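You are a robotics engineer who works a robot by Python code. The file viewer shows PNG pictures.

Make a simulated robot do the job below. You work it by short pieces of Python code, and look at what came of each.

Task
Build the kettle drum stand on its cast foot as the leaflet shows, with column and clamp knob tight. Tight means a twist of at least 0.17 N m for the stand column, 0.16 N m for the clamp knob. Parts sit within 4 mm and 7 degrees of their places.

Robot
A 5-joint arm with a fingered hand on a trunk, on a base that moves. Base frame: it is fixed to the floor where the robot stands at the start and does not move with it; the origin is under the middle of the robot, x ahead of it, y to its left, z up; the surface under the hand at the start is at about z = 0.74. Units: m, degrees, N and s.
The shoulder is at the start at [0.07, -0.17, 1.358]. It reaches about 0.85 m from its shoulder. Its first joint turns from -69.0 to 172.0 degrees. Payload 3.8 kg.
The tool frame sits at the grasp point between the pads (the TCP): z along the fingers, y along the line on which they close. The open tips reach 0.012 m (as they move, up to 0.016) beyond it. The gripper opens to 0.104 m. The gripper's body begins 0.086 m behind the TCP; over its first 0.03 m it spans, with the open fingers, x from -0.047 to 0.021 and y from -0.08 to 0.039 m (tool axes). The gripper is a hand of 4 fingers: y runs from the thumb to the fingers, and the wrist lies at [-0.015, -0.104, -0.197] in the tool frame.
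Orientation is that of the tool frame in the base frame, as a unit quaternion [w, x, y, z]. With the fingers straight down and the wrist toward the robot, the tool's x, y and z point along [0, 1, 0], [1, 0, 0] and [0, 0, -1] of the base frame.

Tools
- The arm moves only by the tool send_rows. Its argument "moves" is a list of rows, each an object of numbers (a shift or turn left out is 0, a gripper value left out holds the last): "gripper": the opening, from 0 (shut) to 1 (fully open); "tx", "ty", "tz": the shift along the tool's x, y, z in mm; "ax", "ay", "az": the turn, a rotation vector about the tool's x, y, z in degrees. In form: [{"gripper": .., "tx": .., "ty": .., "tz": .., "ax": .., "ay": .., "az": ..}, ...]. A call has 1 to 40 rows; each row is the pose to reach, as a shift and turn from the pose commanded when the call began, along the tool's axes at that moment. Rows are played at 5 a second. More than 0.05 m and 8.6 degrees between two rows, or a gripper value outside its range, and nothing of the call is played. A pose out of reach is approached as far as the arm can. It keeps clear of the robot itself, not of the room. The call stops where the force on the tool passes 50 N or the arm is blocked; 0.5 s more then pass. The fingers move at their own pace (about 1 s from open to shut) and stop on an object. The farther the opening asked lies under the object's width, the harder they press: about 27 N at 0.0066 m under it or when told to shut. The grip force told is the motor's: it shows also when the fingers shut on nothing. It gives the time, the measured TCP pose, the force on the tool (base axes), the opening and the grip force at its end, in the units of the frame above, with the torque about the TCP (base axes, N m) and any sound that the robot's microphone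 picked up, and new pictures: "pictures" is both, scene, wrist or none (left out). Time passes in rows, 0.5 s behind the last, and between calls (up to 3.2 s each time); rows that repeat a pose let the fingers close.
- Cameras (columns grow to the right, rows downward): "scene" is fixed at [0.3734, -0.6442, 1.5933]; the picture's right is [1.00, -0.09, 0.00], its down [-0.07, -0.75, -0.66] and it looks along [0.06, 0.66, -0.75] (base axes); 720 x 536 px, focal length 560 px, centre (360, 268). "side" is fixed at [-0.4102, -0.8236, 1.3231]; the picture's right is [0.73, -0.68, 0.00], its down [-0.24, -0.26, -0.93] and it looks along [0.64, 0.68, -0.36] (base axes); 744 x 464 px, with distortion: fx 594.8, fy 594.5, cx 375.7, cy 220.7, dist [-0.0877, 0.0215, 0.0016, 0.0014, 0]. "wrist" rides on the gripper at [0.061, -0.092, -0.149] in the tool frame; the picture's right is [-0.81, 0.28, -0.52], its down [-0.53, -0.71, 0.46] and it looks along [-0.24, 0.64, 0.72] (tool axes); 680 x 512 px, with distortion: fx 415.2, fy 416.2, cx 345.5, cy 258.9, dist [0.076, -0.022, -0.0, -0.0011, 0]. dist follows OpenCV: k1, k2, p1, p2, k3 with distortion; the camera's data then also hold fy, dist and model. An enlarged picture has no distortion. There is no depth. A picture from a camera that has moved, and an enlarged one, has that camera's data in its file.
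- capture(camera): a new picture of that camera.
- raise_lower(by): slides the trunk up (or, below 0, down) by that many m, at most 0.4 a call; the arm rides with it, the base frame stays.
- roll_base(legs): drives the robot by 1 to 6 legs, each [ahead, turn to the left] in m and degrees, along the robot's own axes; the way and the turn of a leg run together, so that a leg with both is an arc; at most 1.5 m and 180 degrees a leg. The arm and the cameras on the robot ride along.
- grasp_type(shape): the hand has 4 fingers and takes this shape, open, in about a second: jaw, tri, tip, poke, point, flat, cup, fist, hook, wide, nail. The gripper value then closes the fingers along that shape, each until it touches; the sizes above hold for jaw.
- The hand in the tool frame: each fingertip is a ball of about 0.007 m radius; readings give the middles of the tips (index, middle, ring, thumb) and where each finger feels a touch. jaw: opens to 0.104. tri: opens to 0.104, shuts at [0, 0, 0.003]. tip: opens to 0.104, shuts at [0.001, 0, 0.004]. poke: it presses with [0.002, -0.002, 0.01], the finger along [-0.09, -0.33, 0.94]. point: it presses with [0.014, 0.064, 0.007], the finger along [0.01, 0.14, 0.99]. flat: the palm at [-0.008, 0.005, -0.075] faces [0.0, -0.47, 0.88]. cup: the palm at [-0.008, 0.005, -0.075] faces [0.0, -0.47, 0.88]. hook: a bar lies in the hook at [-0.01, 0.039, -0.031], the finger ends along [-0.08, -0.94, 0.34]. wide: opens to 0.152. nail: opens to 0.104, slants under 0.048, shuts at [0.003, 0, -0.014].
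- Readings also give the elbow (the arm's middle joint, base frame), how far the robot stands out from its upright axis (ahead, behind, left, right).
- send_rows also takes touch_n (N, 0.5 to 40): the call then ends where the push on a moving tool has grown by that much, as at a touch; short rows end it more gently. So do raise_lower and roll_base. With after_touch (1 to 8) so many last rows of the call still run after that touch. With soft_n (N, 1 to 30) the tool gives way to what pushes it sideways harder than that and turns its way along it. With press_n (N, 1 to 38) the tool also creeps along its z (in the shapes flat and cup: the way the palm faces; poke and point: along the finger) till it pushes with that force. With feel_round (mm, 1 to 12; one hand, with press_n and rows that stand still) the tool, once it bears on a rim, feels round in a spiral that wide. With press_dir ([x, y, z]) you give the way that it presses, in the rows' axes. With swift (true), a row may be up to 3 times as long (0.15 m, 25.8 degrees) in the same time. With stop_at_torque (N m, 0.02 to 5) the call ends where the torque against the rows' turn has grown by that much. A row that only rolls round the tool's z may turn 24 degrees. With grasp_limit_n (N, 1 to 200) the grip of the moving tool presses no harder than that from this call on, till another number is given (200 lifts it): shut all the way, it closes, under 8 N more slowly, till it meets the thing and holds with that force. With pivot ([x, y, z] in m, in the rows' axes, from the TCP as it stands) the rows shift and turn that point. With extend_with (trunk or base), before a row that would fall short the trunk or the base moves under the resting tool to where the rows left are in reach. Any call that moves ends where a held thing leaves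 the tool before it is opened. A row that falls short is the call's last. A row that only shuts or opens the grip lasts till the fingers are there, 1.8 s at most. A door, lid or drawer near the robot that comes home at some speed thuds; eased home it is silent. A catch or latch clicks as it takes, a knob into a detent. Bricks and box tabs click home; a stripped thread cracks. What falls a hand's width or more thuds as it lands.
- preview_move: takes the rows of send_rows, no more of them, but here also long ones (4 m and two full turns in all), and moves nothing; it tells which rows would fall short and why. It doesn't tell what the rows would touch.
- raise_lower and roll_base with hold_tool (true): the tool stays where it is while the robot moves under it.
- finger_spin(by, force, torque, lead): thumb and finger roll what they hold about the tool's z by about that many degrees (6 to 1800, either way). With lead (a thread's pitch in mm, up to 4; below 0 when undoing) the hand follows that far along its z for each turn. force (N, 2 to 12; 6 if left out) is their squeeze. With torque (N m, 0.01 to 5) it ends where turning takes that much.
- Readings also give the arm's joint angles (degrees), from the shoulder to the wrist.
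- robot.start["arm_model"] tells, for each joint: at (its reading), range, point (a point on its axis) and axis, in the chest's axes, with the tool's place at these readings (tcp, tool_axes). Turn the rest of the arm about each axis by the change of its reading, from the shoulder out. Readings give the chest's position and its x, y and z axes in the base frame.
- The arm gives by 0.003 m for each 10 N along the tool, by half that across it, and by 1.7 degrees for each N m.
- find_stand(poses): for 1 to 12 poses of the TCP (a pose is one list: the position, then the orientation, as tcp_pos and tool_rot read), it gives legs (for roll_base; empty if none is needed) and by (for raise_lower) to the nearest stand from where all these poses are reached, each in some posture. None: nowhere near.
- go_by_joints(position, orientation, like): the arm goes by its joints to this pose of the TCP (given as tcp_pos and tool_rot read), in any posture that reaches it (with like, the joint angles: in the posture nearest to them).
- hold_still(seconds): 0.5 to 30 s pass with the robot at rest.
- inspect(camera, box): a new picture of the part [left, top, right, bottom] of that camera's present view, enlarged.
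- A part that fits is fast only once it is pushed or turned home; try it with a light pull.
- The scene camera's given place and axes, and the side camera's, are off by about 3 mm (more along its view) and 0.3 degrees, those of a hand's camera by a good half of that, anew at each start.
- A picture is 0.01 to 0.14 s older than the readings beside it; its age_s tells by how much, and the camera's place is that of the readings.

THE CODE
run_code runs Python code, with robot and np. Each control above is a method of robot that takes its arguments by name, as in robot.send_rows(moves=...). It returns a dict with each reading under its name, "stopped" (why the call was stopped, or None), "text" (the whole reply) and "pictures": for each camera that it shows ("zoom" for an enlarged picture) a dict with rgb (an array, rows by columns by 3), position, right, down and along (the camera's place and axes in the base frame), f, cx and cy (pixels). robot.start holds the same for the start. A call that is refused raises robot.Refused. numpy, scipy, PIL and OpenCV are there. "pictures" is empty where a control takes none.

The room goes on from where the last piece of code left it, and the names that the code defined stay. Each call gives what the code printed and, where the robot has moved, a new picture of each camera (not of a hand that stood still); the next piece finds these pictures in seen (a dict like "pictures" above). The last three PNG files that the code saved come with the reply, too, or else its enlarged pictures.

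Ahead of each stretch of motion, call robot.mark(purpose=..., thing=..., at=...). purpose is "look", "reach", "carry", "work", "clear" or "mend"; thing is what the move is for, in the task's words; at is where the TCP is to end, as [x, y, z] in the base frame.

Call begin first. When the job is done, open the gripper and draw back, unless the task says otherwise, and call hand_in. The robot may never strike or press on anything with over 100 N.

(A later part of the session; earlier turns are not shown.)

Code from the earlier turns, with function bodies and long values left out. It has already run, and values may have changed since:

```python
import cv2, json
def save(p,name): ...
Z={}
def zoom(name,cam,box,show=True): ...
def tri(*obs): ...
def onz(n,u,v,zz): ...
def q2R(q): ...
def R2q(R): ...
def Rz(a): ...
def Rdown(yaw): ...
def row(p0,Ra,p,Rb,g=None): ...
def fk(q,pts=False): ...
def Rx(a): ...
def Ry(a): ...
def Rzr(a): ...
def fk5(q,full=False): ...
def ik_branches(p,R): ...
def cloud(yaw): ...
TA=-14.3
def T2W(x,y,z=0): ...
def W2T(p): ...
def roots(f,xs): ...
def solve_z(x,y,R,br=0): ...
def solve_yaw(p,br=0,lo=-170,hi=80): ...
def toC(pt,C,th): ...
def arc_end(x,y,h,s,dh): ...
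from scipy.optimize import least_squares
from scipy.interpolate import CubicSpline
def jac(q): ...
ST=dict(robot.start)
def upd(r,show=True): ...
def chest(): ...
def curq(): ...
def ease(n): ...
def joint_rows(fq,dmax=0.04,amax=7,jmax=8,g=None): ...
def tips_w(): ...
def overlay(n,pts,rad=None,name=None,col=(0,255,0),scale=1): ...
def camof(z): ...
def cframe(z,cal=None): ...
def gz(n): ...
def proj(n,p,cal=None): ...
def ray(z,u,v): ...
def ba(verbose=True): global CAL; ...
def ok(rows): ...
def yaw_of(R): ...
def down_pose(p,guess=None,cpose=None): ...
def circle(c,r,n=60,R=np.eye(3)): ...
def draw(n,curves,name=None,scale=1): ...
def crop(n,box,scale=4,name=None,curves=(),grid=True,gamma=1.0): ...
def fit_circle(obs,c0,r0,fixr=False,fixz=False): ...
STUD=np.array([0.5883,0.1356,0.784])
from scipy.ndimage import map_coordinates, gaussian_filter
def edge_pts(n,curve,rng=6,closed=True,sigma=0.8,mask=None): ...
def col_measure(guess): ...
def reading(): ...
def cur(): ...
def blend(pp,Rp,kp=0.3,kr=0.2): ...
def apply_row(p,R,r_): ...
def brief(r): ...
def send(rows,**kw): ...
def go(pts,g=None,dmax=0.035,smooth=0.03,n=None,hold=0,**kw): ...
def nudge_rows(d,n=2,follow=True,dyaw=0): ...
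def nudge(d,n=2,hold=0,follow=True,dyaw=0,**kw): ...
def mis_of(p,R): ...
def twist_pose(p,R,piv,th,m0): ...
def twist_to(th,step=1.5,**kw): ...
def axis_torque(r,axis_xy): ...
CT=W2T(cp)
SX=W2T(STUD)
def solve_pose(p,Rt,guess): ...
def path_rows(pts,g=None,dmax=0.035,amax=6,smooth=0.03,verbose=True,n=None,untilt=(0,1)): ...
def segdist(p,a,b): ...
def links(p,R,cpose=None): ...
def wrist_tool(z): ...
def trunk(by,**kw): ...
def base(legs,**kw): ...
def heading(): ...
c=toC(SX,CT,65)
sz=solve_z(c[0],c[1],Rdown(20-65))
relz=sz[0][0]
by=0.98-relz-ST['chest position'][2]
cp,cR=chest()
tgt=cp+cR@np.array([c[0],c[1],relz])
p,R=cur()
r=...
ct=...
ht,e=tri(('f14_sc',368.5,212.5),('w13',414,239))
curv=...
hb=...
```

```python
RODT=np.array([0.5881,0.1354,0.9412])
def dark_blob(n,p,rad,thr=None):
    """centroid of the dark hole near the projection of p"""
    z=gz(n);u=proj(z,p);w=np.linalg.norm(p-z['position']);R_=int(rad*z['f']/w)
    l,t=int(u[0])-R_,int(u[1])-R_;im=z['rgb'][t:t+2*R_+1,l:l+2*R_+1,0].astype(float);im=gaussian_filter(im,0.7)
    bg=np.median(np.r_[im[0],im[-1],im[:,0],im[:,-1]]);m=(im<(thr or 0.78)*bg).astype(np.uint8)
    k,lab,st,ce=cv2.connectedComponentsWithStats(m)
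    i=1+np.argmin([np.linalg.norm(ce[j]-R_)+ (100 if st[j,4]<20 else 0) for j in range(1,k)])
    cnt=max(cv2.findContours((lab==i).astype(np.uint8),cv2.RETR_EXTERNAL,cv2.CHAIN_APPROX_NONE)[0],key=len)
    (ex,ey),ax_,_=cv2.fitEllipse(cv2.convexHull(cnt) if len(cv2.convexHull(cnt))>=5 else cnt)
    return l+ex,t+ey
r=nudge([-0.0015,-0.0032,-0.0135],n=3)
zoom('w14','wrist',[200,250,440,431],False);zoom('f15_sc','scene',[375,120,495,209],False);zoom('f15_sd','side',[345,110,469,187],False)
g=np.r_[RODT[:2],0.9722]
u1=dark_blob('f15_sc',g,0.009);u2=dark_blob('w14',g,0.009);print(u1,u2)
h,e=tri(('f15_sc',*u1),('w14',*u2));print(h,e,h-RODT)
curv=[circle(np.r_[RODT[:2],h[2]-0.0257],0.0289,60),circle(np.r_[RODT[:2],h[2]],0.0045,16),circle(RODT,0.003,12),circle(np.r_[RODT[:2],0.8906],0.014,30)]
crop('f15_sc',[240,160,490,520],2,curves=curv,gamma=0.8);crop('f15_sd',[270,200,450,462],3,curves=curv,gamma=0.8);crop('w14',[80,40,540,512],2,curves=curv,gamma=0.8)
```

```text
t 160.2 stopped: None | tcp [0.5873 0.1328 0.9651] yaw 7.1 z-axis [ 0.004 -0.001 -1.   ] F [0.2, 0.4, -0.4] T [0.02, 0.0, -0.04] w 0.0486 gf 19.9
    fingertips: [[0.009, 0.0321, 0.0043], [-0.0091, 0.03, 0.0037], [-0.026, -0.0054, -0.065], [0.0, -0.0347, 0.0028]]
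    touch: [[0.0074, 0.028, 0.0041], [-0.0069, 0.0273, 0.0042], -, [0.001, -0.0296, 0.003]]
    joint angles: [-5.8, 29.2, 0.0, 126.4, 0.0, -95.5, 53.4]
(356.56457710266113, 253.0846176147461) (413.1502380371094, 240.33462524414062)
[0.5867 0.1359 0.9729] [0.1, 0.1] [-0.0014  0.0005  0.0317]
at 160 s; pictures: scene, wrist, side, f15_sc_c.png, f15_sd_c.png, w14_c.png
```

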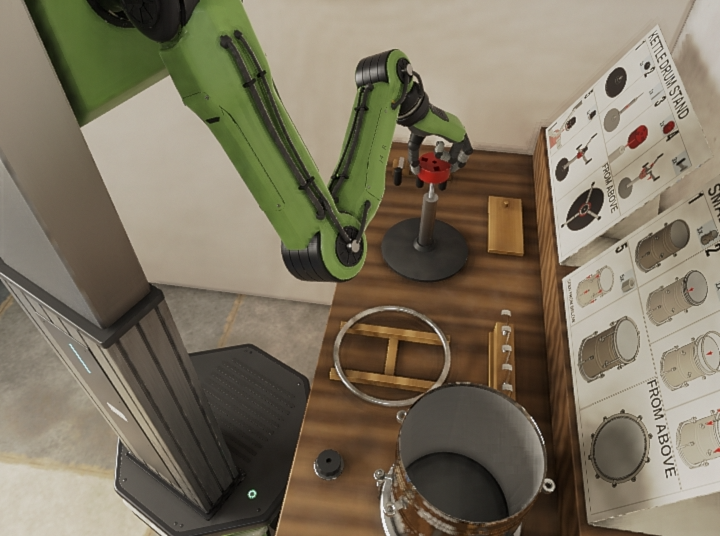

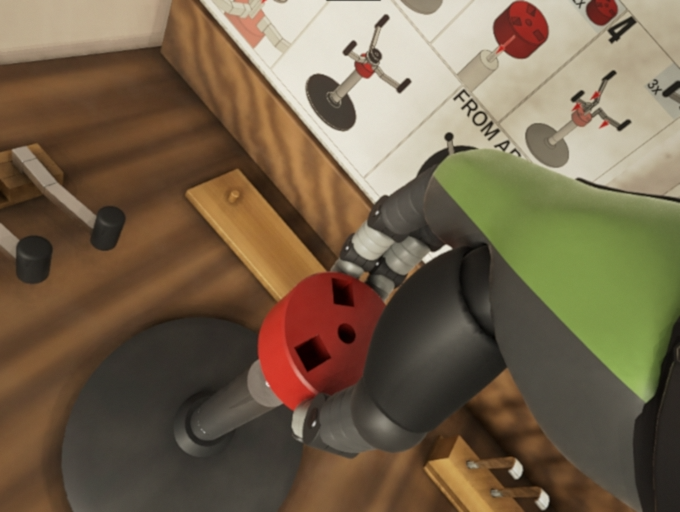

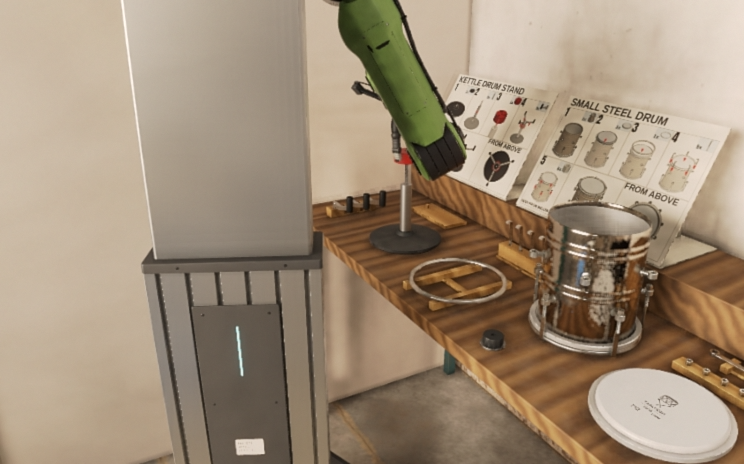

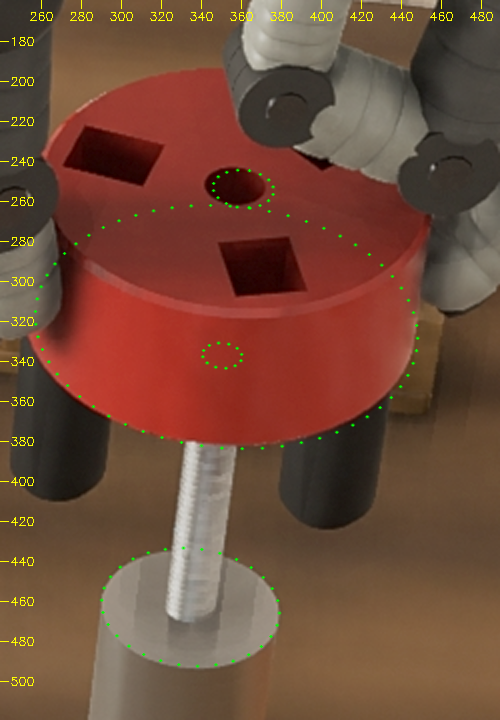

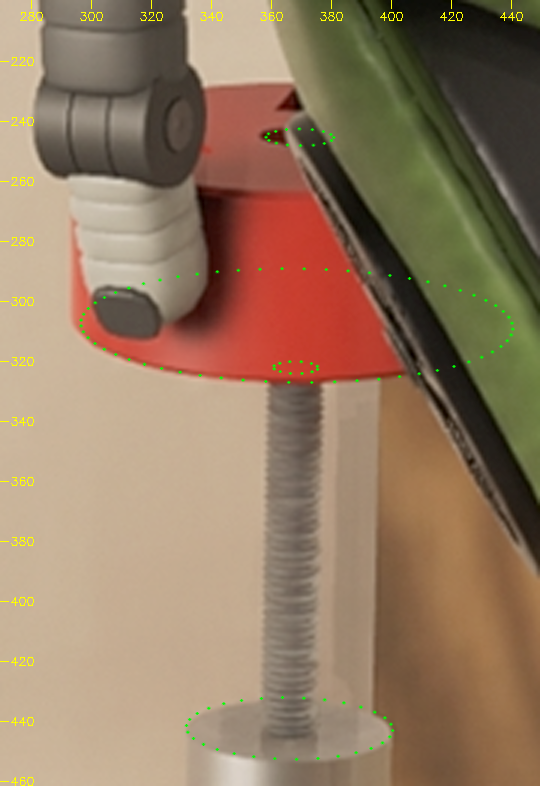

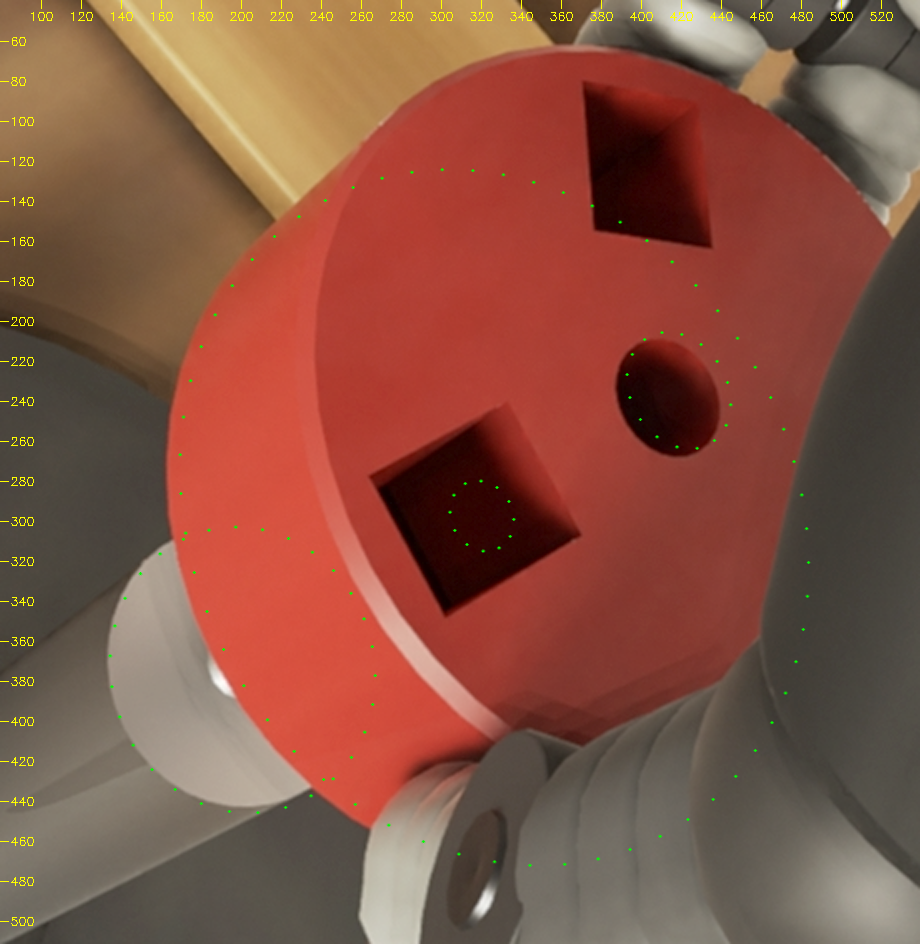

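```python
r=nudge([0.0011,-0.0002,-0.003],n=1)
r=trunk(-0.056,touch_n=5)
zoom('f16_sc','scene',[375,135,495,224]);zoom('f16_sd','side',[345,130,469,207])
```

```text
t 160.7 stopped: None | tcp [0.5868 0.133  0.9631] yaw 7.1 z-axis [ 0.003  0.003 -1.   ] F [-0.2, 0.4, -0.9] T [-0.02, 0.0, 0.0] w 0.0486 gf 20.4
    fingertips: [[0.009, 0.0321, 0.0043], [-0.0091, 0.03, 0.0037], [-0.026, -0.0054, -0.065], [0.0, -0.0347, 0.0028]]
    touch: [[0.0065, 0.0279, 0.0046], [-0.007, 0.0273, 0.0036], -, [0.0008, -0.0305, 0.0029]]
    joint angles: [-6.0, 29.1, 0.0, 125.9, 0.0, -94.7, 53.5]
t 164.9 stopped: the force on the tool changed by as much as was asked; the commanded pose is now the measured one | tcp [0.5871 0.1307 0.907 ] yaw 7.1 z-axis [ 0.001  0.001 -1.   ] F [-0.1, -0.4, 1.0] T [-0.02, 0.02, -0.02] w 0.0485 gf 19.9
    fingertips: [[0.009, 0.0321, 0.0043], [-0.0091, 0.03, 0.0037], [-0.026, -0.0054, -0.065], [0.0, -0.0347, 0.0028]]
    touch: [[0.0071, 0.0274, 0.0036], [-0.0079, 0.0272, 0.0051], -, [0.0008, -0.0297, 0.0032]]
    joint angles: [-6.0, 29.2, 0.0, 126.1, 0.0, -95.0, 53.5]
    stopped: the force on the tool changed by as much as was asked; the commanded pose is now the measured one
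at 165 s; pictures: scene, wrist, side, f16_sc.png, f16_sd.png
```

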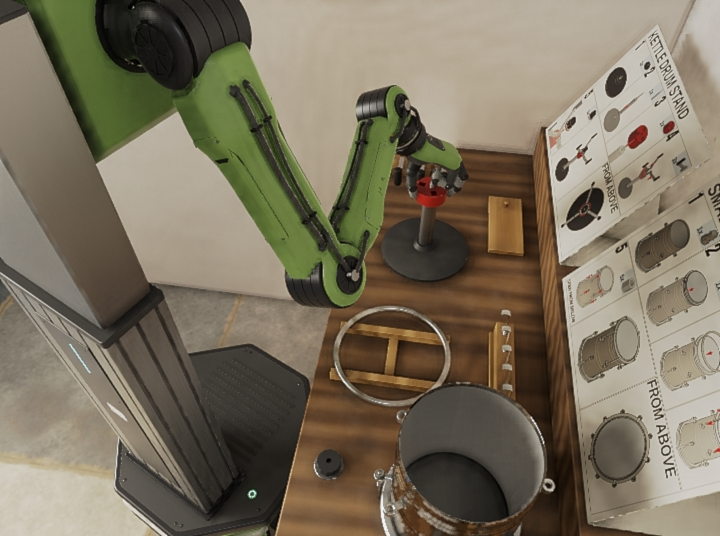

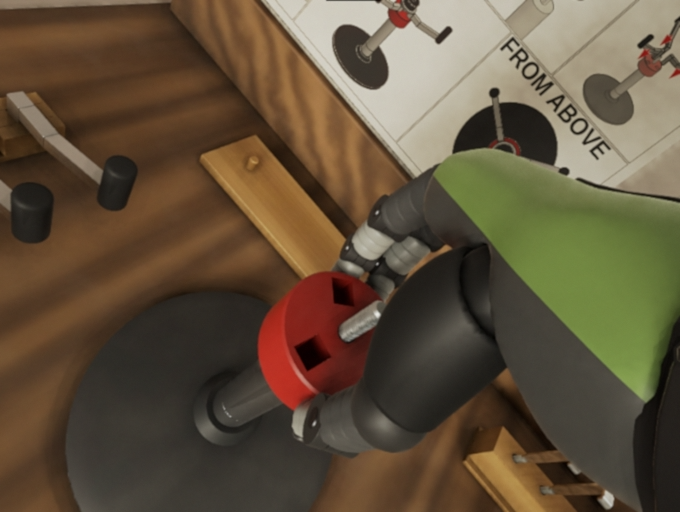

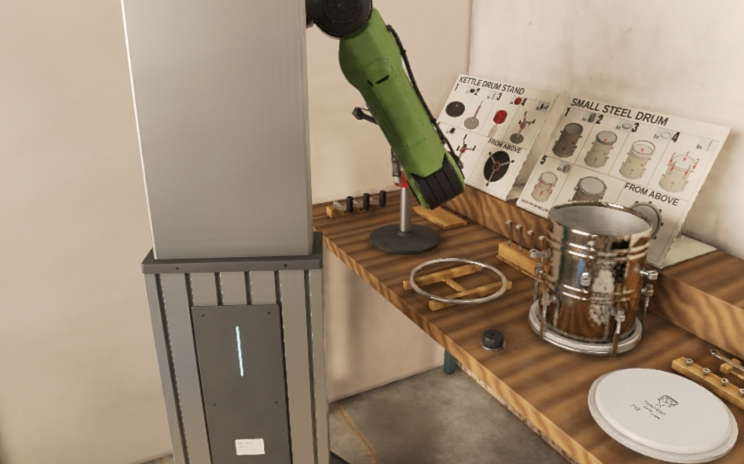

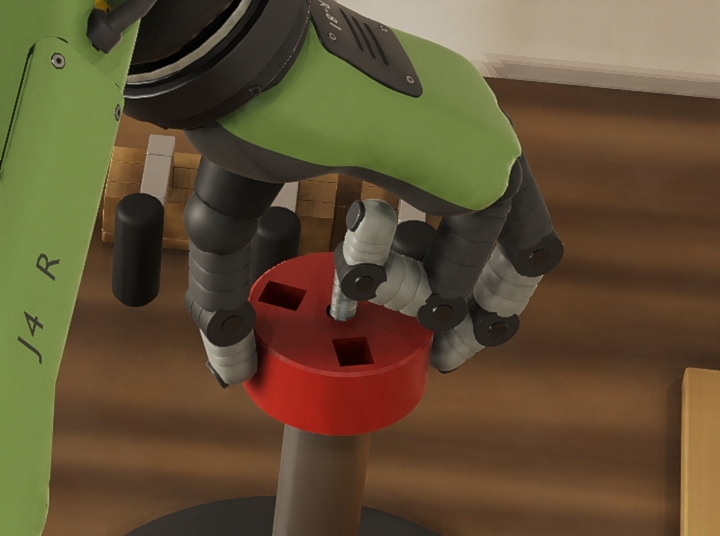

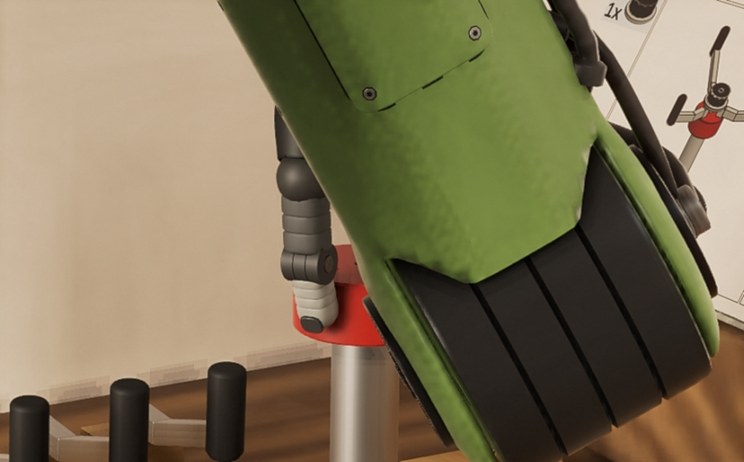

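```python
def vert_height(n,top_uv,bot_uv,ztop):
    T=onz(n,*top_uv,ztop);zs=np.linspace(ztop-0.05,ztop+0.05,1001)
    e=[np.linalg.norm(proj(n,np.r_[T[:2],z])-bot_uv) for z in zs];return round(zs[np.argmin(e)],4),round(min(e),1)
print('bar bottom',vert_height('w9_arms',(141,243),(146,277),0.780),vert_height('w9_arms',(394,189),(394,220),0.780),'rack top',vert_height('w9_arms',(86,155),(92,207),0.780),vert_height('w9_arms',(314.5,72),(317,122),0.780))
robot.mark(purpose='clear',thing='hub',at=[0.587,0.133,0.967])
r=brief(robot.send_rows(moves=[{'gripper':0.75}]))
r=trunk(0.06)
zoom('w15','wrist',[200,250,440,431]);zoom('f17_sc','scene',[375,135,495,224])
robot.mark(purpose='reach',thing='first arm',at=T2W(0.462,0.507,0.778).tolist())
r=base([[0,104+TA-heading()]])
```

```text
bar bottom (np.float64(0.7703), np.float64(2.0)) (np.float64(0.7705), np.float64(0.6)) rack top (np.float64(0.7659), np.float64(5.9)) (np.float64(0.7654), np.float64(1.0))
t 166.8 stopped: None | tcp [0.5875 0.1306 0.907 ] yaw 7.1 z-axis [ 0.004  0.002 -1.   ] F [0.1, -0.1, -0.4] T [-0.02, 0.02, 0.03] w 0.0796 gf 0.0
    mean force: [0.0, -0.13, 0.2]
    fingertips: [[0.0077, 0.0458, 0.0038], [-0.01, 0.0465, 0.0039], [-0.0254, -0.0063, -0.0551], [0.0002, -0.0478, 0.0031]]
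    joint angles: [-6.0, 29.3, 0.0, 126.1, 0.0, -94.9, 53.5]
t 168.1 stopped: None | tcp [0.5885 0.1325 0.967 ] yaw 7.1 z-axis [ 0.004  0.002 -1.   ] F [-0.2, 0.2, -0.1] T [0.01, 0.0, -0.02] w 0.0796 gf 0.0
    fingertips: [[0.0077, 0.0458, 0.0038], [-0.01, 0.0465, 0.0039], [-0.0254, -0.0063, -0.0551], [0.0002, -0.0478, 0.0031]]
    joint angles: [-6.2, 29.3, 0.0, 125.9, 0.0, -94.6, 53.6]
t 170.5 stopped: None | tcp [0.4009 0.4294 0.9679] yaw 46.2 z-axis [ 0.002 -0.001 -1.   ] F [0.3, 0.4, 0.7] T [0.0, 0.05, -0.02] w 0.0796 gf 0.1
    fingertips: [[0.0077, 0.0458, 0.0038], [-0.01, 0.0465, 0.0039], [-0.0254, -0.0063, -0.0551], [0.0002, -0.0478, 0.0031]]
    joint angles: [-6.0, 29.3, 0.0, 126.0, 0.0, -95.0, 53.5]
chest [0.0729 0.0183 1.3652] heading(table) 104.21405639518804
at 170 s; pictures: scene, wrist, side, w15.png, f17_sc.png
```

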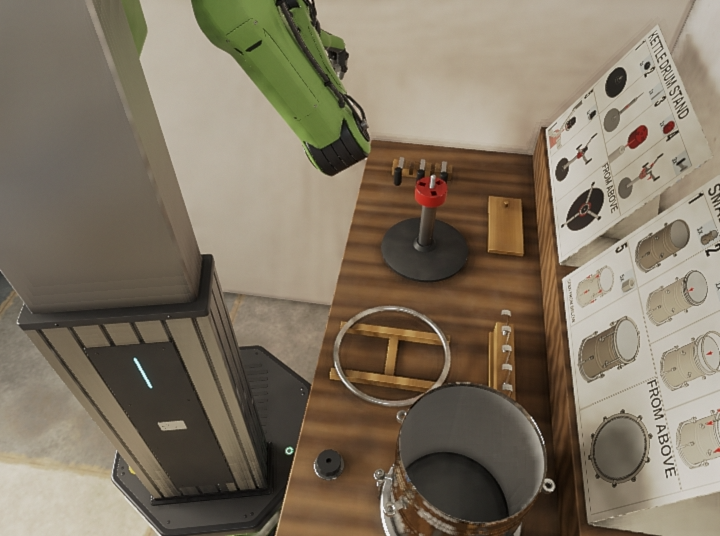

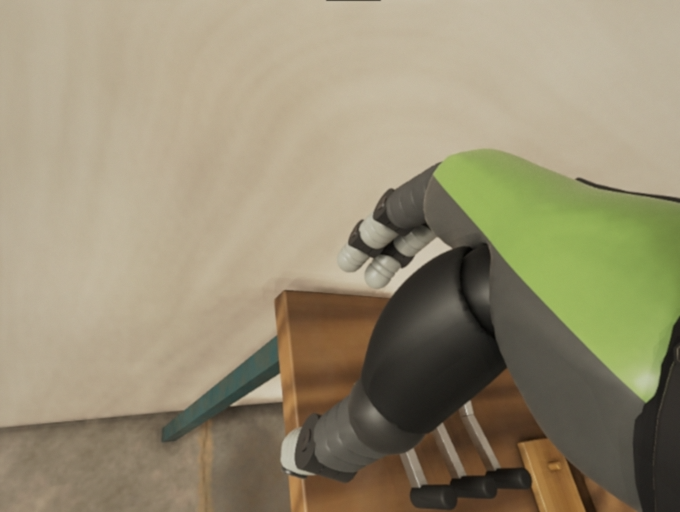

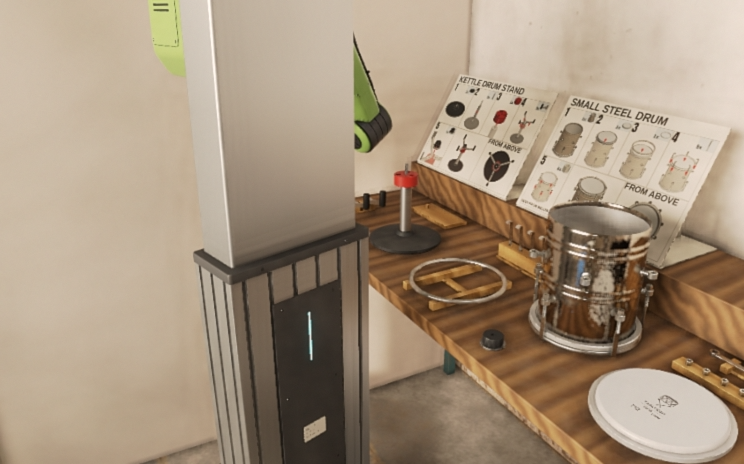

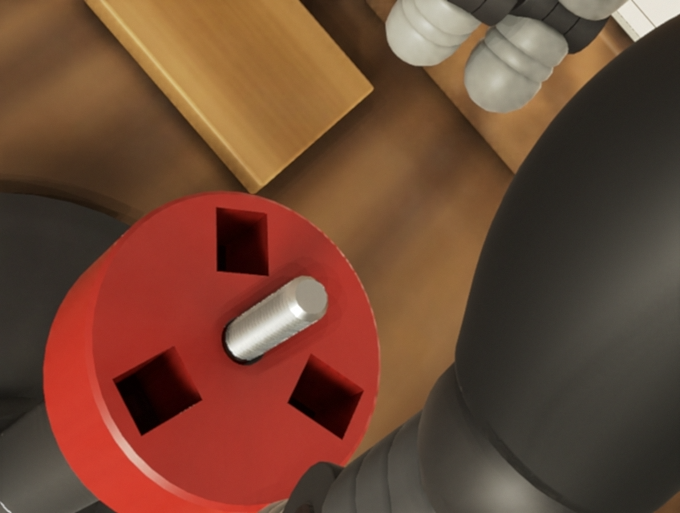

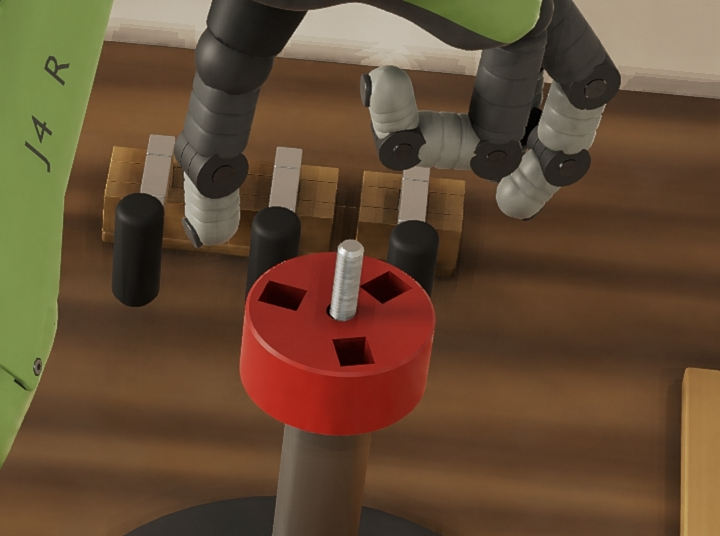

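```python
def hub_corners(x,y,z,a,r0=0.013,r1=0.0252,w=0.0053):
    out=[]
    for k in range(3):
        for rr,tt in ((r0,-w),(r1,-w),(r1,w),(r0,w)): out.append(np.array([x,y,z])+Rz(a+120*k)@np.array([rr,tt,0]))
    return np.array(out)
def fit_hub(n,pts,a0,z=0.9162,free=False):
    def res(v):
        U=proj(n,hub_corners(v[0],v[1],z,v[2]*1000,*(v[3:] if free else [])))
        return np.concatenate([U[np.argmin(np.linalg.norm(U-q,axis=1))]-q for q in pts])
    s=least_squares(res,np.r_[RODT[:2],a0/1000,[0.013,0.0252,0.0053] if free else []],x_scale=0.001,diff_step=1e-4)
    print(n,'hub',s.x[:2],'angle(table)',round(s.x[2]*1000-TA,2),s.x[3:],'rms px',np.sqrt(np.mean(s.fun**2)).round(2));return s.x[:2],s.x[2]*1000
hw=fit_hub('w15',[(113.5,380),(174,347),(202,400),(141.5,435.5),(216.5,207.5),(267,212.5),(268.5,275),(216.5,270.5),(312,354),(363.5,393),(342.5,438.5),(288.5,402)],-88,free=True)
hs=fit_hub('f17_sc',[(270,280.5),(307.5,289),(296.5,309),(258,300),(388,271),(411.5,286),(383,304),(360,288),(331.5,339),(365.5,337),(374.5,363),(339,365.5)],-88,free=True)
cp,cR=chest();CT=W2T(cp)
ARMX=[0.4620,0.5118,0.5617];PEGY=0.5268
def pick_pose(i,hy=0.):
    pt=T2W(ARMX[i],PEGY-0.019,0);c=cR.T@(pt-cp*[1,1,0]);sz=solve_z(c[0],c[1],cR.T@Rdown(TA+hy));return pt,sz
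for i in range(3): print(pick_pose(i))
pt,sz=pick_pose(0)
tgt=np.r_[pt[:2],cp[2]+sz[0][0]];print(tgt)
p,R=cur()
rows=path_rows([tgt+[-0.02,0.0,0.03],tgt],g=(0.75,0.26,0.7),dmax=0.035,smooth=0.04)
print('elbow at grasp',W2T(links(tgt,Rdown(TA))[1]-[0,0,tgt[2]-0.7787]))
if tgt[2]>0.845: r=send(rows)
zoom('w16','wrist',[180,250,420,431]);zoom('f18_sc','scene',[350,120,470,209])
```

```text
w15 hub [0.5888 0.135 ] angle(table) -74.23 [0.0127 0.0251 0.0052] rms px 0.69
f17_sc hub [0.5874 0.1353] angle(table) -74.73 [0.0127 0.025  0.0053] rms px 0.85
(array([0.5731, 0.378 , 0.    ]), [(-0.516, array([ -2.,  36.,  87., -94., 102.]))])
(array([0.6214, 0.3657, 0.    ]), [(-0.569, array([  0.,  36.,  70., -79., 101.]))])
(array([0.6697, 0.3533, 0.    ]), [(-0.601, array([  6.,  37.,  52., -65.,  98.]))])
[0.5731 0.378  0.8492]
Traceback (most recent call last):
  File "code55", line 23, in <module>
    rows=path_rows([tgt+[-0.02,0.0,0.03],tgt],g=(0.75,0.26,0.7),dmax=0.035,smooth=0.04)
  File "code46", line 27, in path_rows
    ya,q,good=solve_pose(at(s),Rt(s),ya);ys.append(ya);qs.append(q)
              ~~~~~~~~~~^^^^^^^^^^^^^^^^
  File "code46", line 10, in solve_pose
    a=min(rs,key=lambda v:abs(v-guess))
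ValueError: min() iterable argument is empty
at 170 s; pictures: none, as the robot has not moved
```

```python
def q_of(p,R):
    cp,cR=chest(); q,m,good=ik_branches(cR.T@(p-cp),cR.T@R)[0]; return q,m,good
def joint_path(tgt,Rg,via=None,g=None,show=True,**kw):
    p,R=cur();cp,cR=chest()
    qa=q_of(p,R)[0];qb,m,good=q_of(tgt,Rg);assert good and abs(m)<1,(qb,m)
    way=[qa]+([np.array(v,float) for v in via] if via else [])+[qb]
    cs=CubicSpline(np.linspace(0,1,len(way)),np.array(way),bc_type='natural')
    if show:
        for t in np.linspace(0,1,9):
            pp,Rp,E,W=fk5(cs(t),True);f=lambda v:W2T(cp+cR@v).round(3)
            print(round(t,2),cs(t).round(0),f(pp),'tilt',np.degrees(np.arccos(-Rp[2,2])).round(1),'E',f(E),'W',f(W))
    rel=joint_rows(cs,**kw)
    pa,Ra=fk5(qa);rows=[]
    for i,r_ in enumerate(rel):
        pp,Rp=apply_row(pa,Ra,r_);pw,Rw=cp+cR@pp,cR@Rp
        if i==len(rel)-1: pw,Rw=tgt,Rg
        x=row(p,R,pw,Rw)
        if g is not None: x['gripper']=float(g[0]+(g[1]-g[0])*min(1,(i+1)/len(rel)/0.7))
        rows.append(x)
    return rows
rows=joint_path(tgt,Rdown(TA),g=(0.75,0.26));print(len(rows),ok(rows))
```

```text
0.0 [ -6.  29. 126. -95.  54.] [0.283 0.516 0.968] tilt 0.3 E [0.375 0.183 1.068] W [0.244 0.417 1.164]
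0.12 [ -6.  30. 121. -95.  60.] [0.301 0.52  0.949] tilt 1.4 E [0.379 0.187 1.071] W [0.254 0.431 1.149]
0.25 [ -5.  31. 116. -95.  66.] [0.321 0.524 0.932] tilt 2.6 E [0.382 0.191 1.073] W [0.265 0.444 1.133]
0.38 [ -5.  32. 111. -94.  72.] [0.342 0.525 0.915] tilt 3.3 E [0.386 0.195 1.076] W [0.278 0.456 1.118]
0.5 [ -4.  33. 107. -94.  78.] [0.364 0.525 0.899] tilt 3.6 E [0.389 0.199 1.078] W [0.292 0.466 1.103]
0.62 [ -3.  34. 102. -94.  84.] [0.387 0.524 0.885] tilt 3.4 E [0.392 0.203 1.081] W [0.307 0.475 1.088]
0.75 [ -3.  34.  97. -94.  90.] [0.411 0.52  0.872] tilt 2.7 E [0.395 0.207 1.084] W [0.323 0.483 1.074]
0.88 [ -2.  35.  92. -94.  96.] [0.437 0.515 0.86 ] tilt 1.5 E [0.399 0.211 1.087] W [0.34  0.488 1.06 ]
1.0 [ -2.  36.  87. -94. 102.] [0.462 0.508 0.849] tilt 0.1 E [0.402 0.215 1.09 ] W [0.358 0.493 1.046]
11 True
at 170 s; pictures: scene, wrist, side
```

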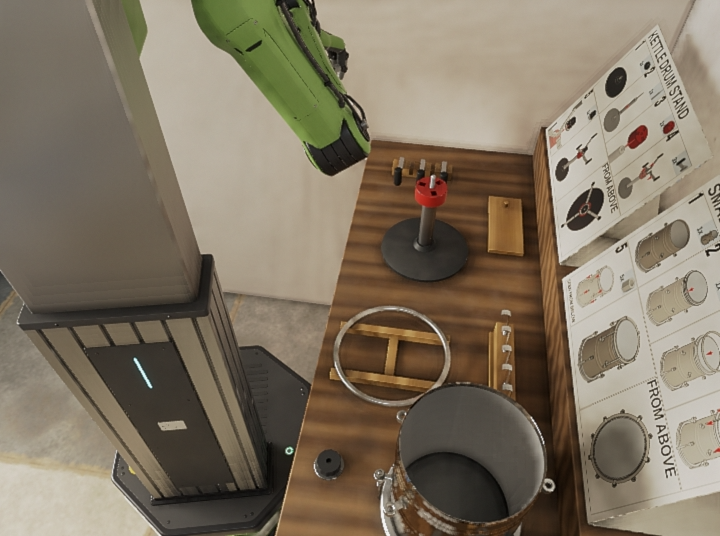

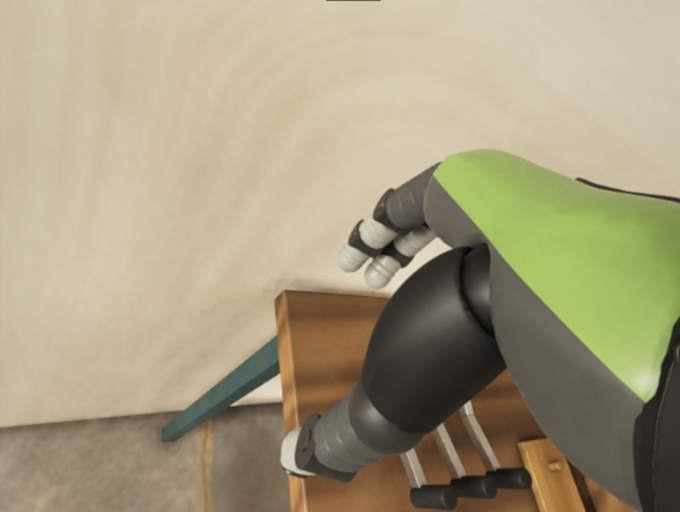

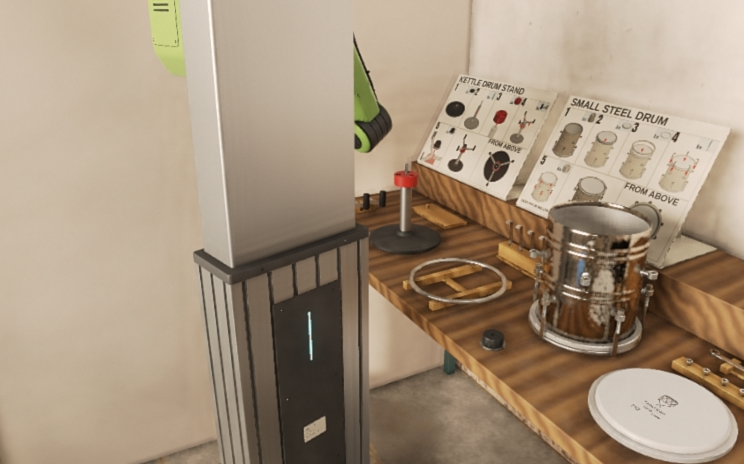

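```python
r=send(rows)
if r and not r['stopped']: r=trunk(0.797-cur()[0][2])
zoom('w16','wrist',[180,250,420,431]);zoom('f18_sc','scene',[350,120,470,209])
```

```text
t 173.0 stopped: None | tcp [0.573  0.3796 0.8497] yaw -14.7 z-axis [-0.004 -0.001 -1.   ] F [-0.1, -0.4, 0.5] T [-0.02, 0.01, 0.02] w 0.025 gf 0.1
    fingertips: [[0.0075, 0.0197, 0.004], [-0.0089, 0.0205, 0.0042], [-0.0254, -0.0063, -0.0551], [0.0009, -0.021, 0.0027]]
    joint angles: [-1.4, 35.9, 0.0, 87.2, 0.0, -94.8, 102.5]
t 174.2 stopped: None | tcp [0.5723 0.3775 0.7977] yaw -14.5 z-axis [-0.002 -0.001 -1.   ] F [0.4, 0.3, 0.3] T [-0.02, 0.02, 0.02] w 0.025 gf 0.2
    fingertips: [[0.0075, 0.0197, 0.004], [-0.0089, 0.0205, 0.0042], [-0.0254, -0.0063, -0.0551], [0.0009, -0.021, 0.0027]]
    joint angles: [-1.6, 36.0, 0.0, 87.2, 0.0, -94.6, 102.5]
at 174 s; pictures: scene, wrist, side, w16.png, f18_sc.png
```

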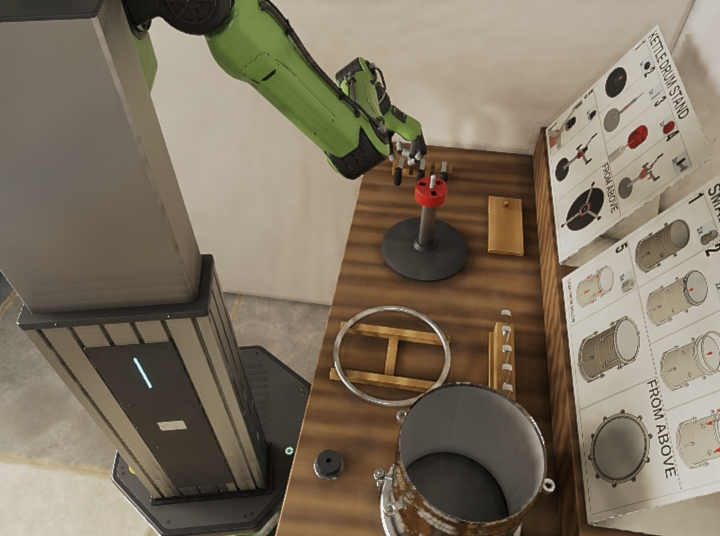

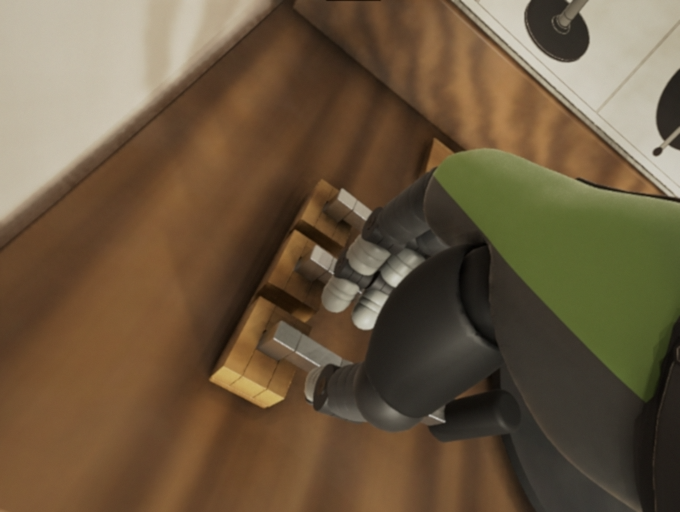

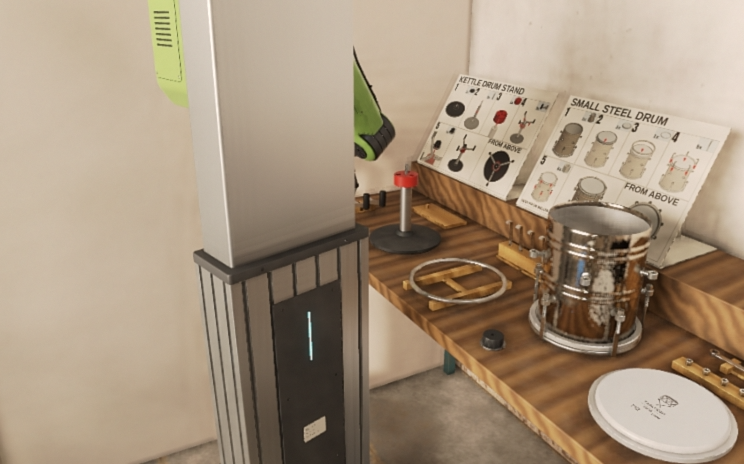

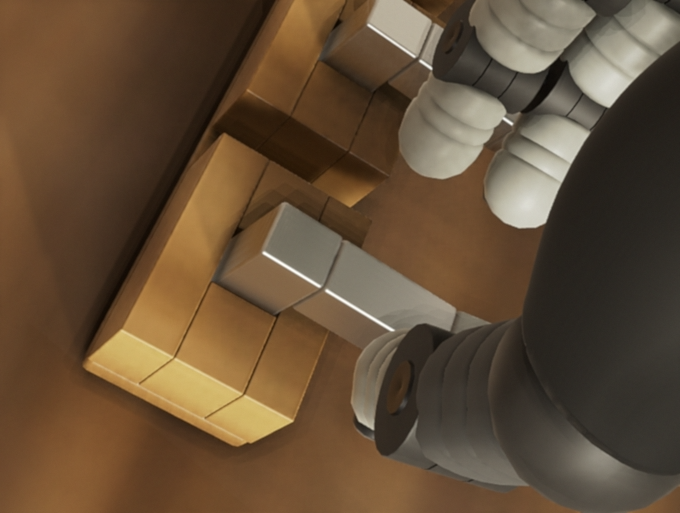

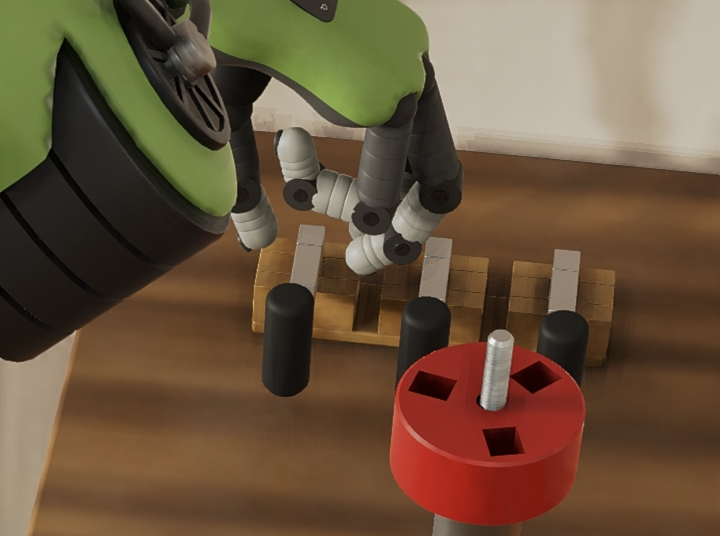

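```python
pts=[(264,252),(285,202.5),(324,288),(343,240),(458,310)]
pw,Rw=wrist_tool(Z['w16']);print(pw,cur()[0])
for u in pts:
    q=onz('w16',*u,0.780);print(W2T(q),Rw.T@(q-pw))
for nm,a,b in [('backL',(299,225.5),pts[0]),('backR',(325,226.5),pts[1]),('seamL',(296.5,244.5),pts[2]),('seamR',(323,246),pts[3])]:
    q,e=tri(('f18_sc',*a),('w16',*b));print(nm,W2T(q),e)
T=tips_w();print([proj('f18_sc',t).round(0) for t in T],[proj('w16',t).round(0) for t in T])
print('middle tip',W2T(tri(('f18_sc',364,257),('w16',525,188))[0]),W2T(T[1]))
```

```text
[0.574  0.3795 0.7966] [0.5728 0.3782 0.7972]
[0.4573 0.5326 0.78  ] [ 0.0231 -0.0053  0.0166]
[0.4666 0.5328 0.78  ] [0.0233 0.004  0.0166]
[0.4569 0.5215 0.78  ] [ 0.012  -0.0056  0.0166]
[0.4659 0.5215 0.78  ] [0.0121 0.0034 0.0166]
[0.4653 0.4985 0.78  ] [-0.0109  0.0029  0.0167]
backL [0.4572 0.5327 0.7801] [0.0, 0.0]
backR [0.467  0.533  0.7802] [0.5, 0.5]
seamL [0.4573 0.5214 0.7795] [0.1, 0.1]
seamR [0.4671 0.5215 0.7794] [0.8, 0.8]
[array([359., 231.]), array([357., 258.]), array([291., 150.]), array([252., 229.])] [array([442., 153.]), array([523., 199.]), array([854., 272.]), array([404., 398.])]
middle tip [0.4845 0.4994 0.7933] [0.4822 0.499  0.793 ]
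at 174 s; pictures: none, as the robot has not moved
```

```python
r=trunk(-0.0178,touch_n=4)
r=brief(robot.send_rows(moves=[{'gripper':0.0}],grasp_limit_n=25))
zoom('w17','wrist',[200,230,440,411]);zoom('f19_sc','scene',[350,120,470,209])
```

```text
t 175.8 stopped: None | tcp [0.5725 0.3777 0.7797] yaw -14.5 z-axis [-0.004 -0.001 -1.   ] F [-0.4, 0.9, -0.4] T [-0.03, 0.0, 0.03] w 0.025 gf 0.1
    fingertips: [[0.0075, 0.0197, 0.004], [-0.0089, 0.0205, 0.0042], [-0.0254, -0.0063, -0.0551], [0.0009, -0.021, 0.0027]]
    joint angles: [-1.5, 35.9, 0.0, 87.1, 0.0, -94.5, 102.4]
t 177.5 stopped: None | tcp [0.5721 0.3776 0.7792] yaw -14.5 z-axis [-0.004 -0.001 -1.   ] F [-0.6, 1.0, 0.2] T [0.0, 0.02, -0.04] w 0.003 gf 25.0
    mean force: [-0.45, 0.18, 0.21]
    fingertips: [[0.008, 0.0088, 0.004], [-0.0047, 0.0088, 0.0035], [-0.0249, -0.0063, -0.0599], [-0.0004, -0.0094, 0.0032]]
    touch: [[0.0077, 0.0053, 0.0043], [-0.0051, 0.0052, 0.0031], -, [-0.0003, -0.0051, 0.003]]
    joint angles: [-1.6, 35.9, 0.0, 87.0, 0.0, -94.4, 102.4]
at 178 s; pictures: scene, wrist, side, w17.png, f19_sc.png
```

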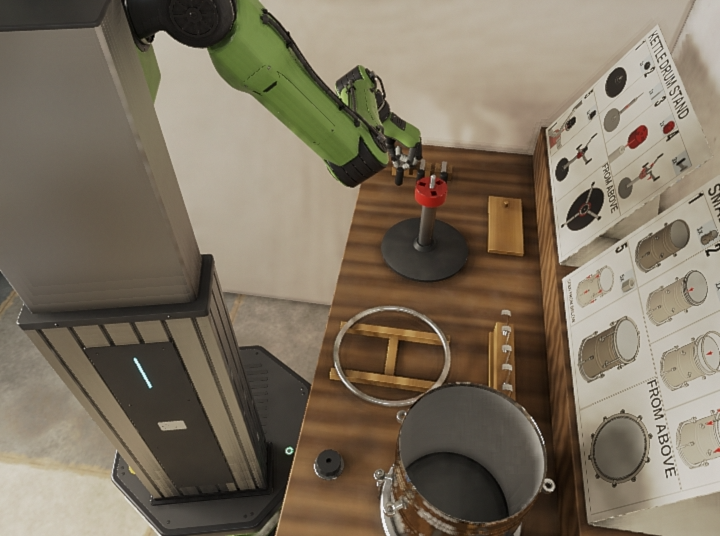

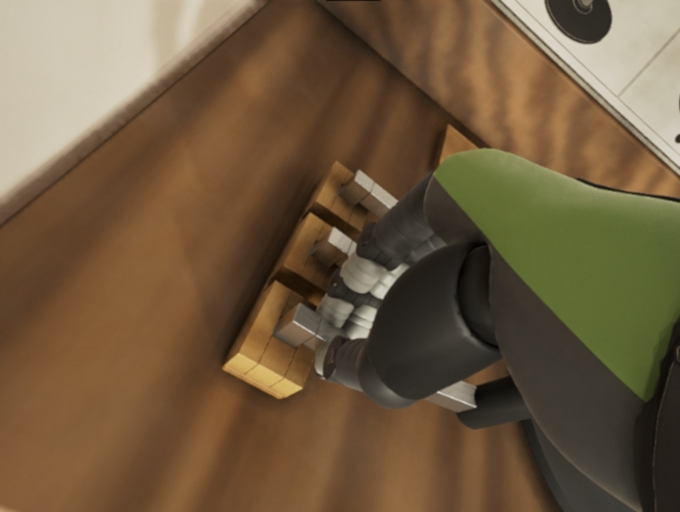

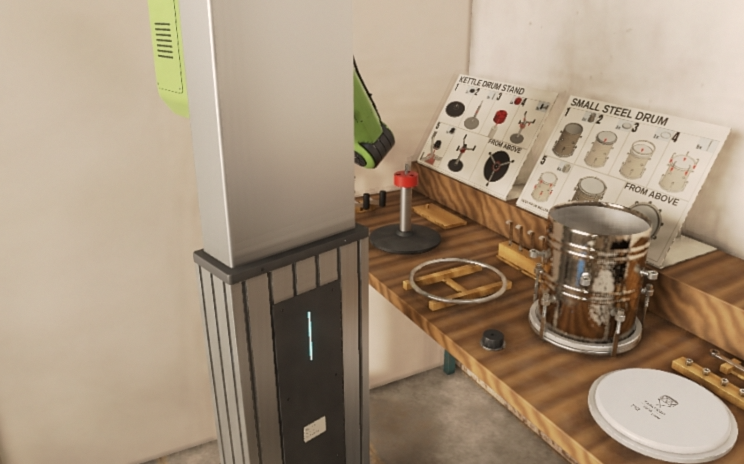

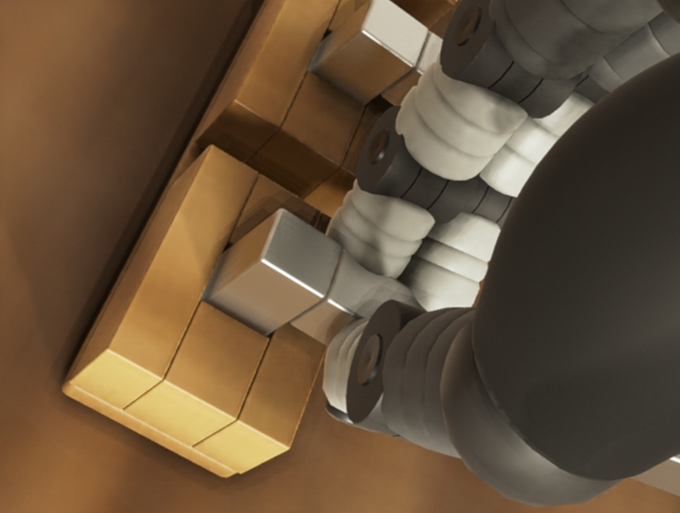

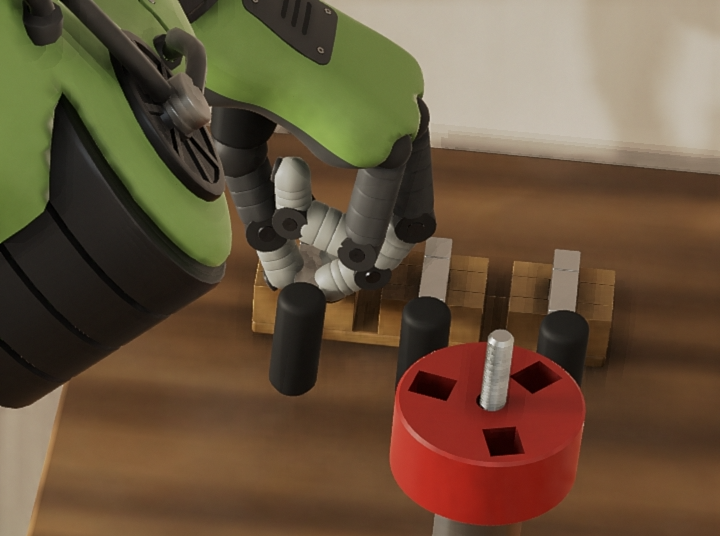

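```python
robot.mark(purpose='carry',thing='first arm',at=T2W(0.5467,0.240,0.93).tolist())
r=trunk(0.105,touch_n=12)
zoom('w18','wrist',[200,270,380,406]);zoom('f20_sc','scene',[350,90,470,179]);zoom('w18b','wrist',[300,310,540,491])
```

```text
t 184.6 stopped: None | tcp [0.5733 0.3786 0.8842] yaw -14.5 z-axis [-0.    -0.003 -1.   ] F [-0.7, -0.5, -0.4] T [0.04, 0.0, -0.01] w 0.0022 gf 25.2
    fingertips: [[0.0097, 0.008, 0.0048], [-0.0068, 0.0089, 0.0043], [-0.0248, -0.0038, -0.065], [-0.0004, -0.0094, 0.0034]]
    touch: [[0.0106, 0.0041, 0.004], [-0.0077, 0.0049, 0.0042], -, [-0.0005, -0.0047, 0.0024]]
    joint angles: [-1.6, 36.0, 0.0, 87.5, 0.0, -95.0, 102.4]
at 185 s; pictures: scene, wrist, side, w18.png, f20_sc.png, w18b.png
```

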